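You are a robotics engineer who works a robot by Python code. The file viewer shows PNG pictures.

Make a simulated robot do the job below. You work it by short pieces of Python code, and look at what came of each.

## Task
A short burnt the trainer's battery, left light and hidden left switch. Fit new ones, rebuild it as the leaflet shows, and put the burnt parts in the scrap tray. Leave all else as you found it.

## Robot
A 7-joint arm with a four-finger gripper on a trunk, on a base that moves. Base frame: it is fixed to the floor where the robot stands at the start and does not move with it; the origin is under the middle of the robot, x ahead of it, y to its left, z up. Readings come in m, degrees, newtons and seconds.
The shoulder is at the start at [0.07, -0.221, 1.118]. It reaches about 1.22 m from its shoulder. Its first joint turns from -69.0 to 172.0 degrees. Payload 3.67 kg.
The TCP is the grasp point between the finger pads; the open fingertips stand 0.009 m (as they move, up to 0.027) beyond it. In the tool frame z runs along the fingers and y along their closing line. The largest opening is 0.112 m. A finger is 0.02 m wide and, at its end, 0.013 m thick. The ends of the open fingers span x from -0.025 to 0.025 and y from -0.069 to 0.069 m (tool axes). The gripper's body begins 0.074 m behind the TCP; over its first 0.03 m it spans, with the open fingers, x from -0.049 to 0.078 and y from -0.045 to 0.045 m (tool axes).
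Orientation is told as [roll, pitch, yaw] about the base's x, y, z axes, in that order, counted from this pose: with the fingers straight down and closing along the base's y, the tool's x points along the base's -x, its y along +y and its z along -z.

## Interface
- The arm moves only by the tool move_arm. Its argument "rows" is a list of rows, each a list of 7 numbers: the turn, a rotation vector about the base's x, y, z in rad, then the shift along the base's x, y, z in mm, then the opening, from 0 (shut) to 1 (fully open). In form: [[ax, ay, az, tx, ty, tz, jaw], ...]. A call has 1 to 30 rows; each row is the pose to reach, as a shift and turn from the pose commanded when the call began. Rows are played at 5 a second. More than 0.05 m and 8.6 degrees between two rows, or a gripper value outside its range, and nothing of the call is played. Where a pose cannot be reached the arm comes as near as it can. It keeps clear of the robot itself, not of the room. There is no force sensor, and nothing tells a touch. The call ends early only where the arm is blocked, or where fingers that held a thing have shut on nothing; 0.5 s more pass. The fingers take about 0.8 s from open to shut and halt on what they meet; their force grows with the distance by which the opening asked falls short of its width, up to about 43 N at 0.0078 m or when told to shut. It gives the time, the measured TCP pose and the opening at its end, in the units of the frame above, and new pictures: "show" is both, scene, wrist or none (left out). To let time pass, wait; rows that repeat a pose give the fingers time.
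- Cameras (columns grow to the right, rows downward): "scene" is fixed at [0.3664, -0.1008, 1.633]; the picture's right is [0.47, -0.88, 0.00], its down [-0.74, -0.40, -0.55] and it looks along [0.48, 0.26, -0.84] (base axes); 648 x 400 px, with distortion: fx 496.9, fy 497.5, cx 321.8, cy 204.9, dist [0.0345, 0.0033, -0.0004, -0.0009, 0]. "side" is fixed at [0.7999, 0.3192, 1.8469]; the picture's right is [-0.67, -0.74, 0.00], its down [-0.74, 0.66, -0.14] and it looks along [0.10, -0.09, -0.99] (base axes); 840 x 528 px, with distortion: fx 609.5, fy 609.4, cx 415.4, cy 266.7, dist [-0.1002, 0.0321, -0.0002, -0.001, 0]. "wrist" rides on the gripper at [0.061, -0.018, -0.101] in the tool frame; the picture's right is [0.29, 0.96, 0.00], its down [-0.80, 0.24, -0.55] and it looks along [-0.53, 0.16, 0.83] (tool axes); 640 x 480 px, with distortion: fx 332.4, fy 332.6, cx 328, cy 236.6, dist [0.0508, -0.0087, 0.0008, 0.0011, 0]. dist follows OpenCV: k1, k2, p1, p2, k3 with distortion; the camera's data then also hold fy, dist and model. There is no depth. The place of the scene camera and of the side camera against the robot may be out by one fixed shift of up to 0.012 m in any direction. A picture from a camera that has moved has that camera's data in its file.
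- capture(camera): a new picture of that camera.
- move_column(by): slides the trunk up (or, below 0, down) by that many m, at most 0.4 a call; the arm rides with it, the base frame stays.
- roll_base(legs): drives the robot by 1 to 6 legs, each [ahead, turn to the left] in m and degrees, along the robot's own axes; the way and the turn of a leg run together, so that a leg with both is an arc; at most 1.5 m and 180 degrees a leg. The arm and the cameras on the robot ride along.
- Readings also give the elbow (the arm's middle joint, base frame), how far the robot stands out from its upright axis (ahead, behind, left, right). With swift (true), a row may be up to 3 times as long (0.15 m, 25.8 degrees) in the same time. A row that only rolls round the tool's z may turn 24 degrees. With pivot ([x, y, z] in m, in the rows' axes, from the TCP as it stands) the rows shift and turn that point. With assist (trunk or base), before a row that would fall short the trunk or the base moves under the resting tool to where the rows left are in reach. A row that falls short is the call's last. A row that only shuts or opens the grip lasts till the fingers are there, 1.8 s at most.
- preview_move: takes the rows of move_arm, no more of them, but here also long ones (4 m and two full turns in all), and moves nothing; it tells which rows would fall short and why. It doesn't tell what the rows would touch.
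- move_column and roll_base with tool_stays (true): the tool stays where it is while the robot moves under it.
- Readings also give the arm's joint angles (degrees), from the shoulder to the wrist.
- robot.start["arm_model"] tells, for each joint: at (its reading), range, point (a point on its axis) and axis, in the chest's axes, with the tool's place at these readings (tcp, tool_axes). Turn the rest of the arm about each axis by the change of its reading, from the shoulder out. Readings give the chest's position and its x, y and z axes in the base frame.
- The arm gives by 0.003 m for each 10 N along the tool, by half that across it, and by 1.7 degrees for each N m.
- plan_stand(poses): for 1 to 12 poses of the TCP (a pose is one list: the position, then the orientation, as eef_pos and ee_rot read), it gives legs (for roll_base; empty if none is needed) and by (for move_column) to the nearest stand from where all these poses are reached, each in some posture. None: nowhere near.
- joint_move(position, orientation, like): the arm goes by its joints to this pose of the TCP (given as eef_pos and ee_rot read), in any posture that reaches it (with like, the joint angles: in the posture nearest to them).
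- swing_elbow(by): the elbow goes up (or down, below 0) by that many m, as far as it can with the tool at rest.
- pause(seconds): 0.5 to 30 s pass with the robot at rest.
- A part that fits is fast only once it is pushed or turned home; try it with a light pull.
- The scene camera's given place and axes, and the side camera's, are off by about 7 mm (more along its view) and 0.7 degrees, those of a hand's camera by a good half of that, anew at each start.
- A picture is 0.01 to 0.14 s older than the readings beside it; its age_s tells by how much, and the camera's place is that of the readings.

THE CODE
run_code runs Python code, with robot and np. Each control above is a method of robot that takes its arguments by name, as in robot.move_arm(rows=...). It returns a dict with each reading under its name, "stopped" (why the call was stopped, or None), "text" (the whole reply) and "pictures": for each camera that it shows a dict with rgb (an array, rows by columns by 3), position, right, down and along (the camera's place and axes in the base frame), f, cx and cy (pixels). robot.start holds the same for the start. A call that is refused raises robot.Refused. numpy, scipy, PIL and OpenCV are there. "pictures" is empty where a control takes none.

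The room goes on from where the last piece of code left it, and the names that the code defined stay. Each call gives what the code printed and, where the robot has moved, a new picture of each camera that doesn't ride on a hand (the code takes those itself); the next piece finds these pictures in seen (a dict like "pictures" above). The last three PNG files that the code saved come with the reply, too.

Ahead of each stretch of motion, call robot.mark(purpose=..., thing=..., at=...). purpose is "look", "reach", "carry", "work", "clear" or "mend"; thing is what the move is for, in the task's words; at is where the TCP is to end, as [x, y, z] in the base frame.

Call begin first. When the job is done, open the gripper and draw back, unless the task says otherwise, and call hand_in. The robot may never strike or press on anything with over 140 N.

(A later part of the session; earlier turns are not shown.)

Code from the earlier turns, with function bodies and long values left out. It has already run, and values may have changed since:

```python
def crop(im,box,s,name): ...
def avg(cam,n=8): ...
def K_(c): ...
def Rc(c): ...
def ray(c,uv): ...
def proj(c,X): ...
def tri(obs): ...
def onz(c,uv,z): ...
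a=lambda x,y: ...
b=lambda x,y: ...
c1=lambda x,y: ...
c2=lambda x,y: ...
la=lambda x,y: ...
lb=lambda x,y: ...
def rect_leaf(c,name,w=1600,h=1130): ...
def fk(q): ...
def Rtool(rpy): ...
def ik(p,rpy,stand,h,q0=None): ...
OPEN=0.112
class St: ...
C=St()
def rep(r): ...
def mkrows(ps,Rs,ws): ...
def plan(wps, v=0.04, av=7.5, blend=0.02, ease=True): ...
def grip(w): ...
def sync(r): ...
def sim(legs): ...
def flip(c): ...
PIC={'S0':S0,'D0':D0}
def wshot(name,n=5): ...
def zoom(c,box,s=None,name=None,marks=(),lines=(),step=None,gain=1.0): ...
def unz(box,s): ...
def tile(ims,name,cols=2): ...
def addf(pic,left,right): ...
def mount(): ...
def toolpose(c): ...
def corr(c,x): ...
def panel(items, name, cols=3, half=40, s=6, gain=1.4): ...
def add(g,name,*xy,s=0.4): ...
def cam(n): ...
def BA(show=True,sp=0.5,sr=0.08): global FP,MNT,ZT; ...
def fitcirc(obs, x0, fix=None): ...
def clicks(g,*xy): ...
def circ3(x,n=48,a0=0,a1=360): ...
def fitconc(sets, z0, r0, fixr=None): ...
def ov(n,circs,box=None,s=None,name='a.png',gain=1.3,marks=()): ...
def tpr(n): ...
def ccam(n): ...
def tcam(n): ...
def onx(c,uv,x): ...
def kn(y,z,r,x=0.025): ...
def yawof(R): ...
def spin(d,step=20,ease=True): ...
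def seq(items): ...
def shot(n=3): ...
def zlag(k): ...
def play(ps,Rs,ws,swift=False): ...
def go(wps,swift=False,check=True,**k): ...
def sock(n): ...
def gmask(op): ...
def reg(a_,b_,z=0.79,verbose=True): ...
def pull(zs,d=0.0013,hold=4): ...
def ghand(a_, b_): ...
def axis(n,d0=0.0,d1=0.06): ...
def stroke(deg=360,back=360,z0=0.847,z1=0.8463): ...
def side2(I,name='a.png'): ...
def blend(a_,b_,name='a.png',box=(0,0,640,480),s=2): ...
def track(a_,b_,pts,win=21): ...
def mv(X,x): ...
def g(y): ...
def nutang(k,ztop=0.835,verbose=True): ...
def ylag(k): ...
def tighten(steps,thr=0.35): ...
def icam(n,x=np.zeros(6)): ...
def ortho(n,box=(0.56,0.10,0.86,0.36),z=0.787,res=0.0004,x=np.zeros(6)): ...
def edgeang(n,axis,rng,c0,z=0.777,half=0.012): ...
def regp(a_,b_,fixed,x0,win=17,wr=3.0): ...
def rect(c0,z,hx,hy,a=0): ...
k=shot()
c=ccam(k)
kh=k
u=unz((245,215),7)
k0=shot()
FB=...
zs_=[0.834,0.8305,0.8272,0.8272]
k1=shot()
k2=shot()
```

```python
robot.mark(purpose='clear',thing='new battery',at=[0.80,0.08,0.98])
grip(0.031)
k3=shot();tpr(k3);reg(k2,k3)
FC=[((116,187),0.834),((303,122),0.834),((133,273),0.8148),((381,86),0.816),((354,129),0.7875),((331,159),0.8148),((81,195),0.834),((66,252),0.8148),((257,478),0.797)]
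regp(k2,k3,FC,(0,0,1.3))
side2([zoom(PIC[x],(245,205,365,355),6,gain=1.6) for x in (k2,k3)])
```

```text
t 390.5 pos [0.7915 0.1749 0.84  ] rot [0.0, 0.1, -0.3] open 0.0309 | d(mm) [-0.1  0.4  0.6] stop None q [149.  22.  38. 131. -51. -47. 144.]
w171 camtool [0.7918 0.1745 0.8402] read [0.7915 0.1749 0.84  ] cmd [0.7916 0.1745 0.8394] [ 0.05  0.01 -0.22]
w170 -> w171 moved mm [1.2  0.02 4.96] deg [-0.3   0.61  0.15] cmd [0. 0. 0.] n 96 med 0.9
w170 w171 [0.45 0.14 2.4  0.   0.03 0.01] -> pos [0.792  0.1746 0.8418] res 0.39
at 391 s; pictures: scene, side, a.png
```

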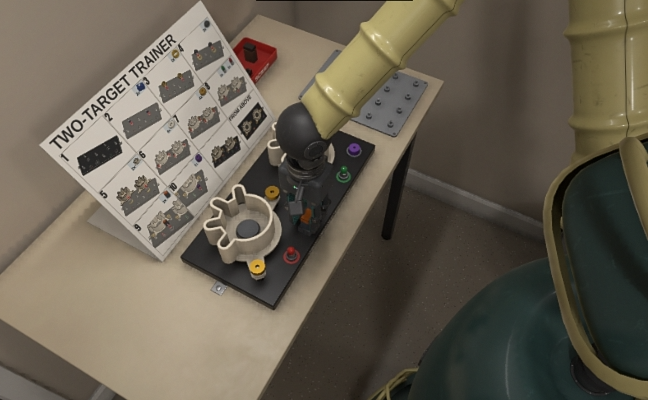

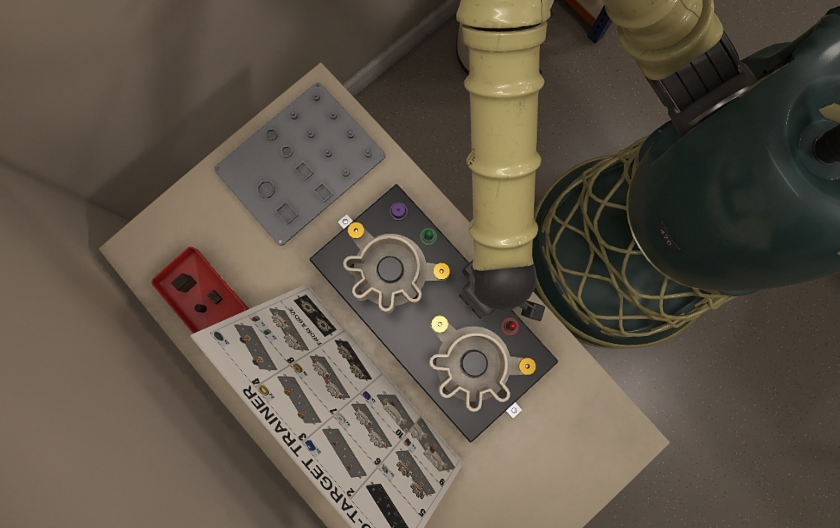

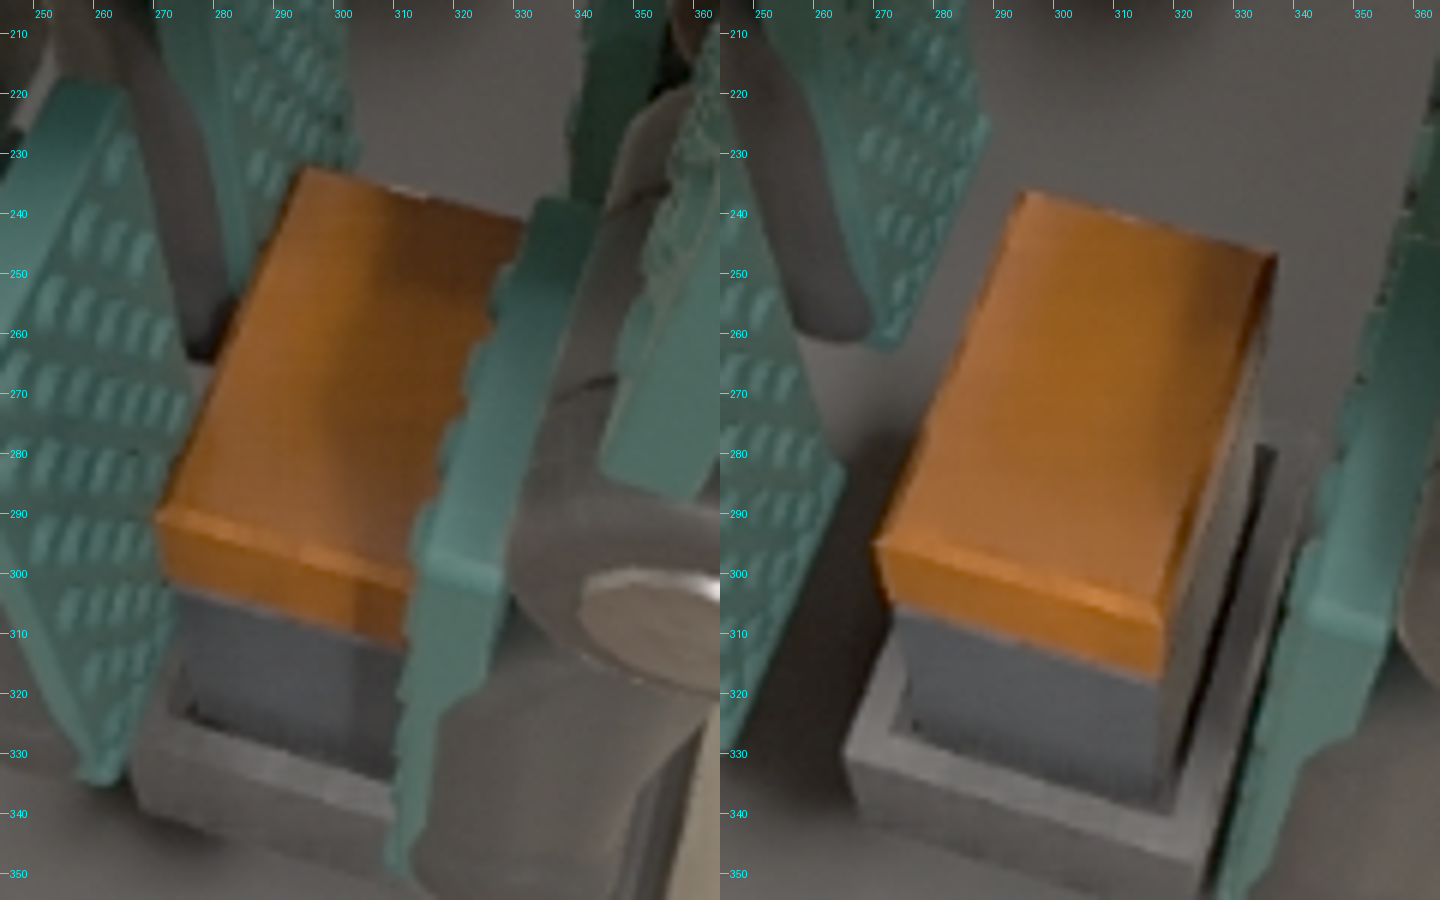

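```python
robot.mark(purpose='clear',thing='new battery',at=[0.88,0.04,1.0])
go([((0.7916,0.1745,0.868),None,None,0.016),((0.80,0.16,0.91),(0,0,5),0.04,0.035),((0.865,0.062,0.988),(0,0,38),0.105,0.035),((0.88,0.04,1.0),(0,0,45),OPEN,0.02)])
k=shot()
PIC['S9']=avg('scene');PIC['D9']=avg('side')
blend('D0','D9','a.png',box=(90,50,690,528),s=2)
side2([zoom(PIC[n],(140,170,570,450),2) for n in ('D0','D9')],'b.png')
side2([zoom(PIC[n],(170,20,440,320),3) for n in ('S0','S9')],'c.png')
```

```text
t 393.2 pos [0.8791 0.0376 0.999 ] rot [-0.1, 0.0, 44.9] open 0.11 | d(mm) [-0.9 -2.4 -1. ] stop None q [155.  55.  59. 138. -49. -83. 103.]
at 393 s; pictures: scene, side, a.png, b.png, c.png
```

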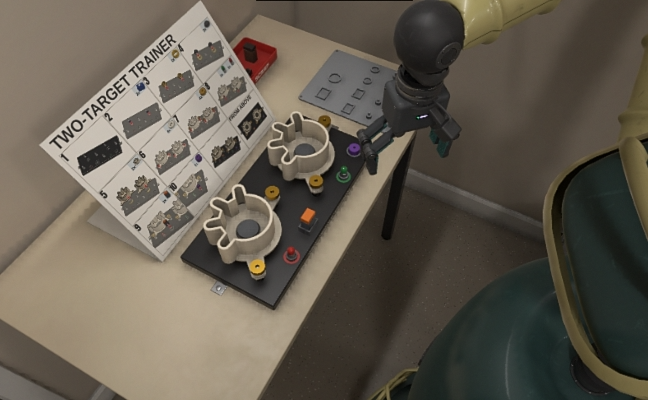

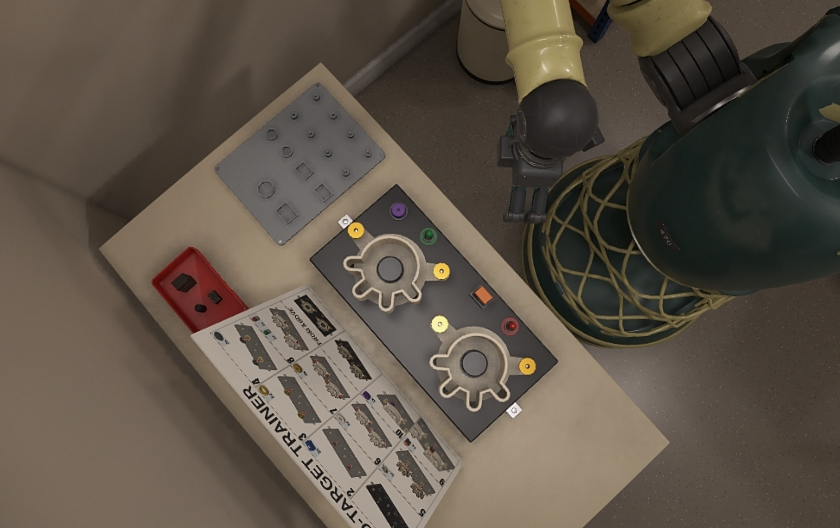

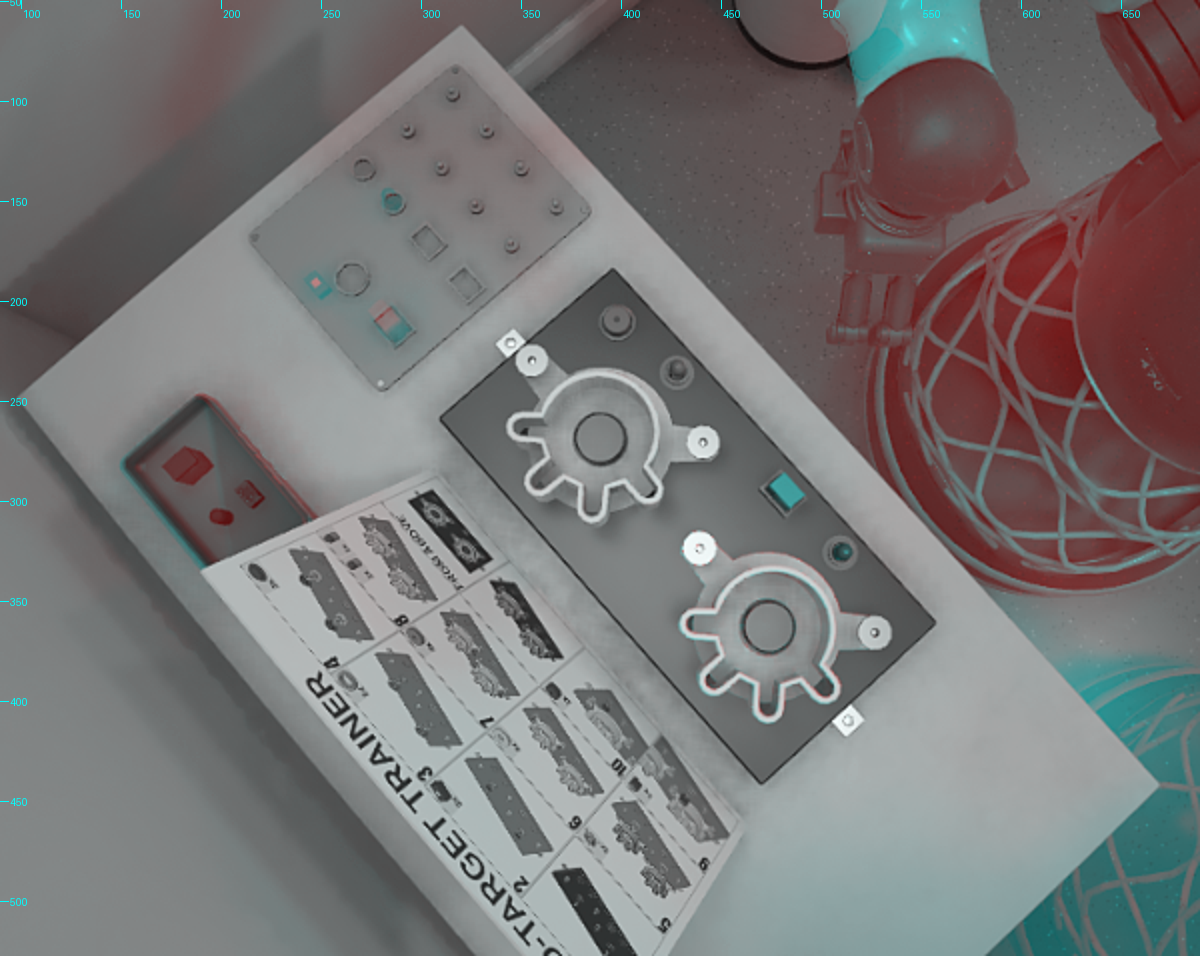

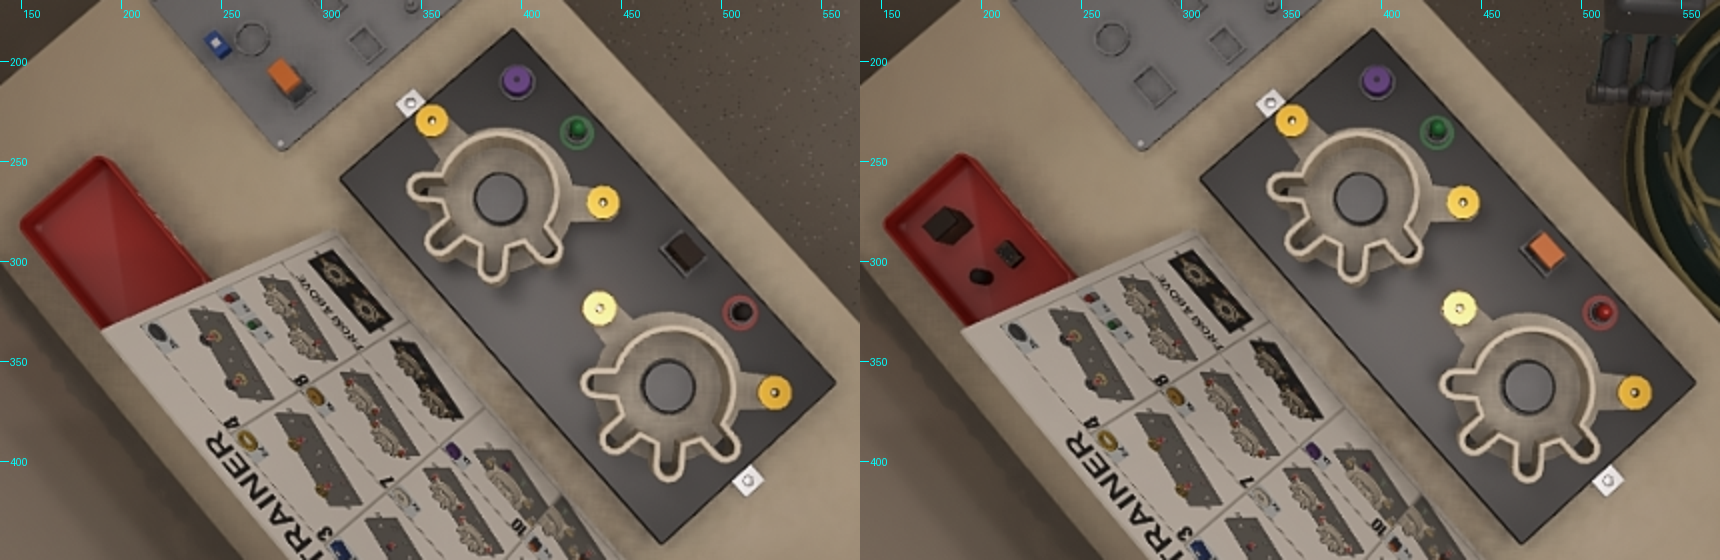

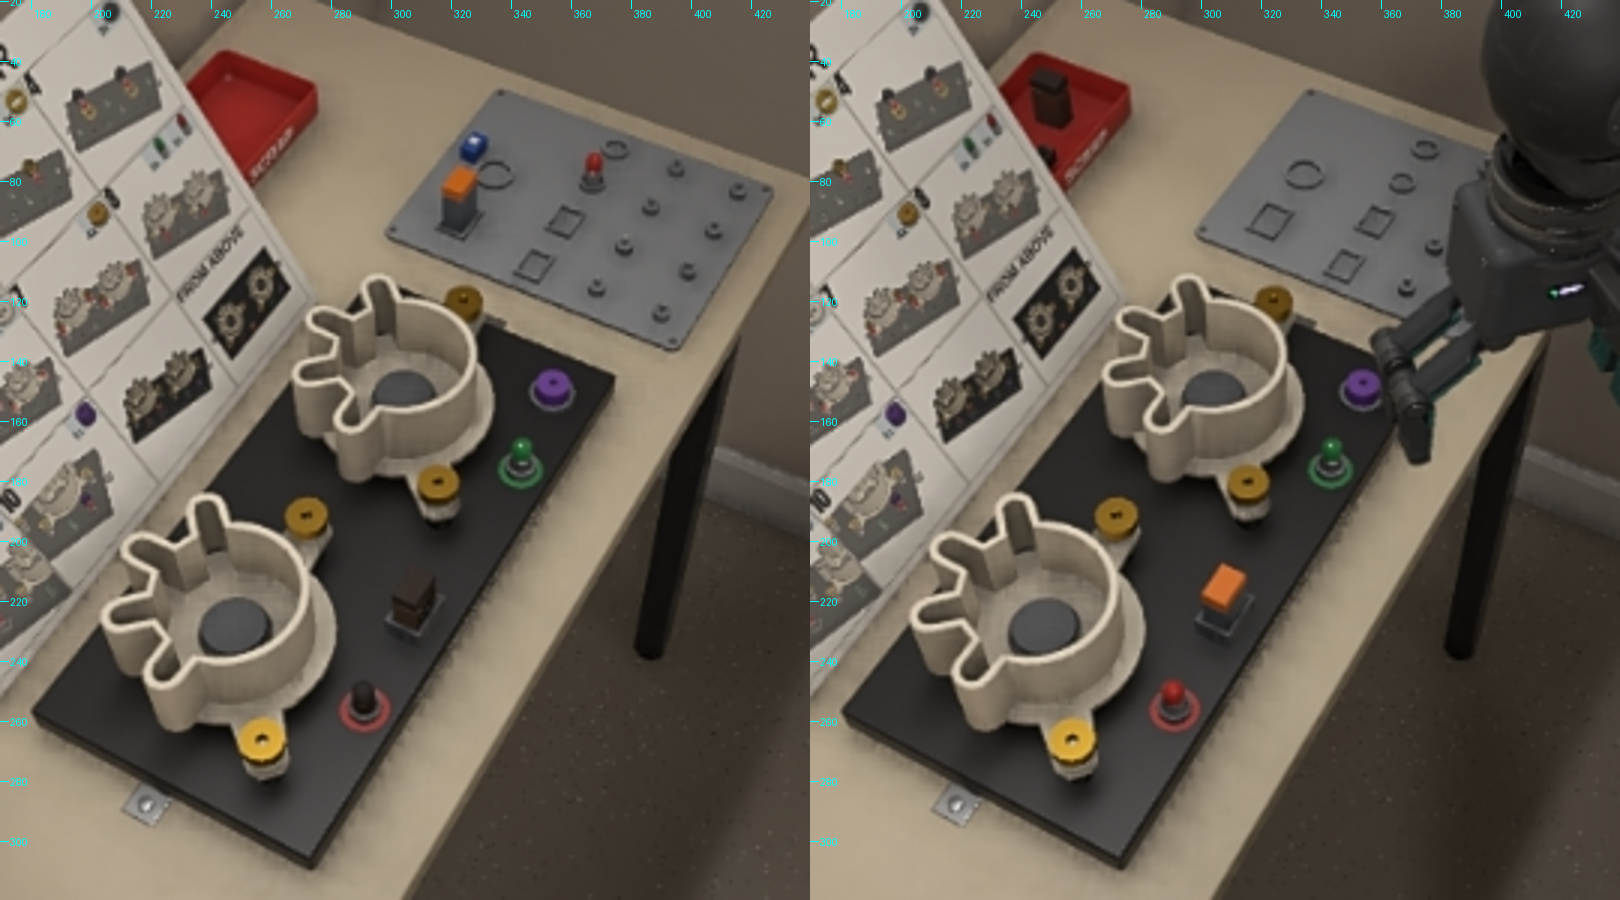

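```python
pts={'outer nut':(257,266),'inner nut':(272,192),'button':(248,229),'toe1':(238,188),'toe4':(223,249),'right nut':(315,180),'right toe':(272,145)}
q=track('S0','S9',list(pts.values()),win=21)
for n,p_,q_ in zip(pts,pts.values(),q): print(n,(q_-p_).round(2))
zoom(PIC[k],(0,0,640,480),2,'a.png',gain=1.2)
```

```text
outer nut [-0.35  0.12]
inner nut [-0.13  0.01]
button [-0.14 -0.27]
toe1 [-0.37 -0.09]
toe4 [-0.5  -0.22]
right nut [0.   0.02]
right toe [-0.01  0.05]
at 393 s; pictures: a.png
```

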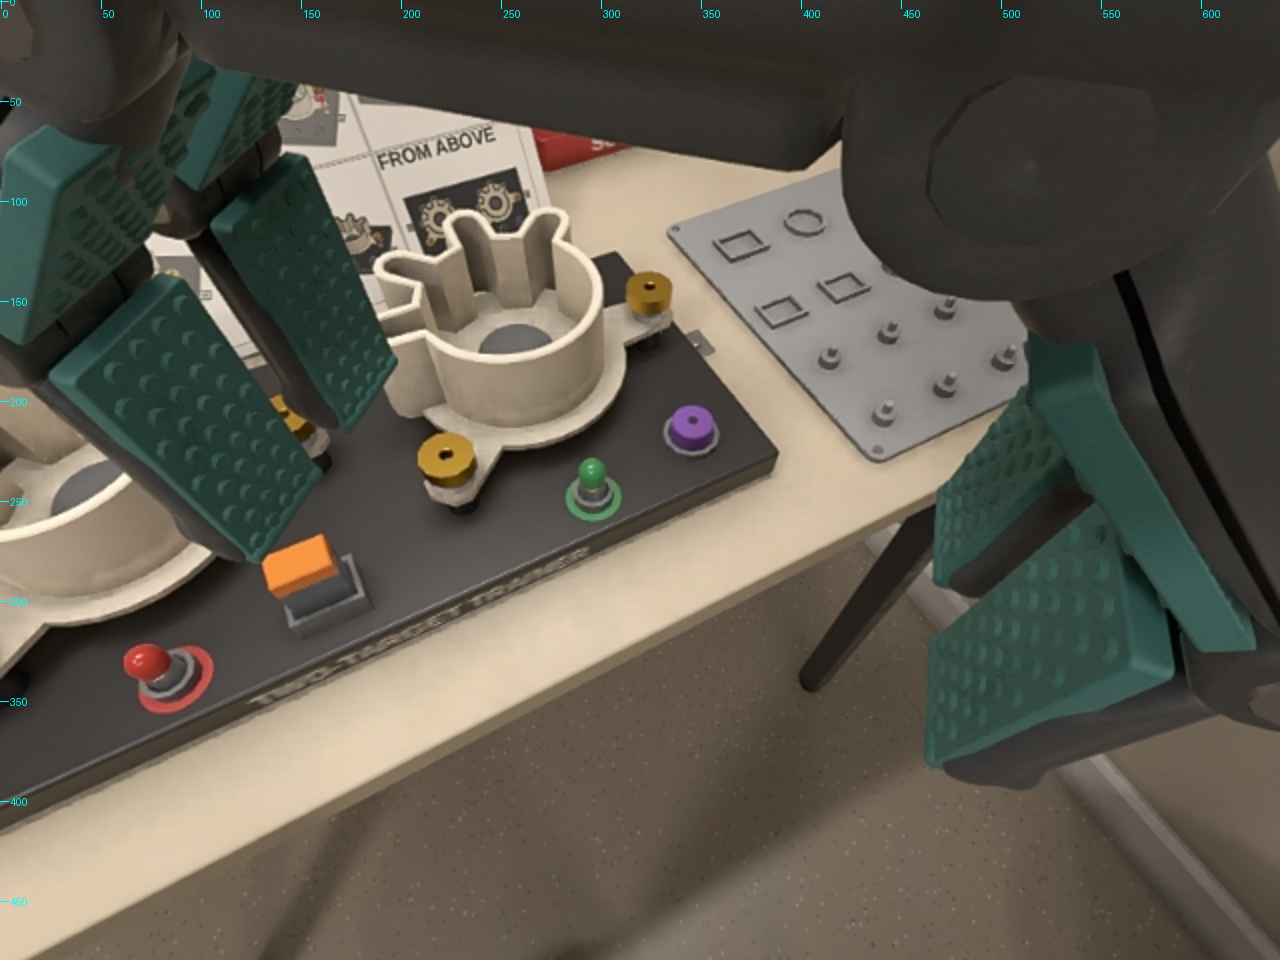

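Request:
hand_in()

```text
Handed in.
```

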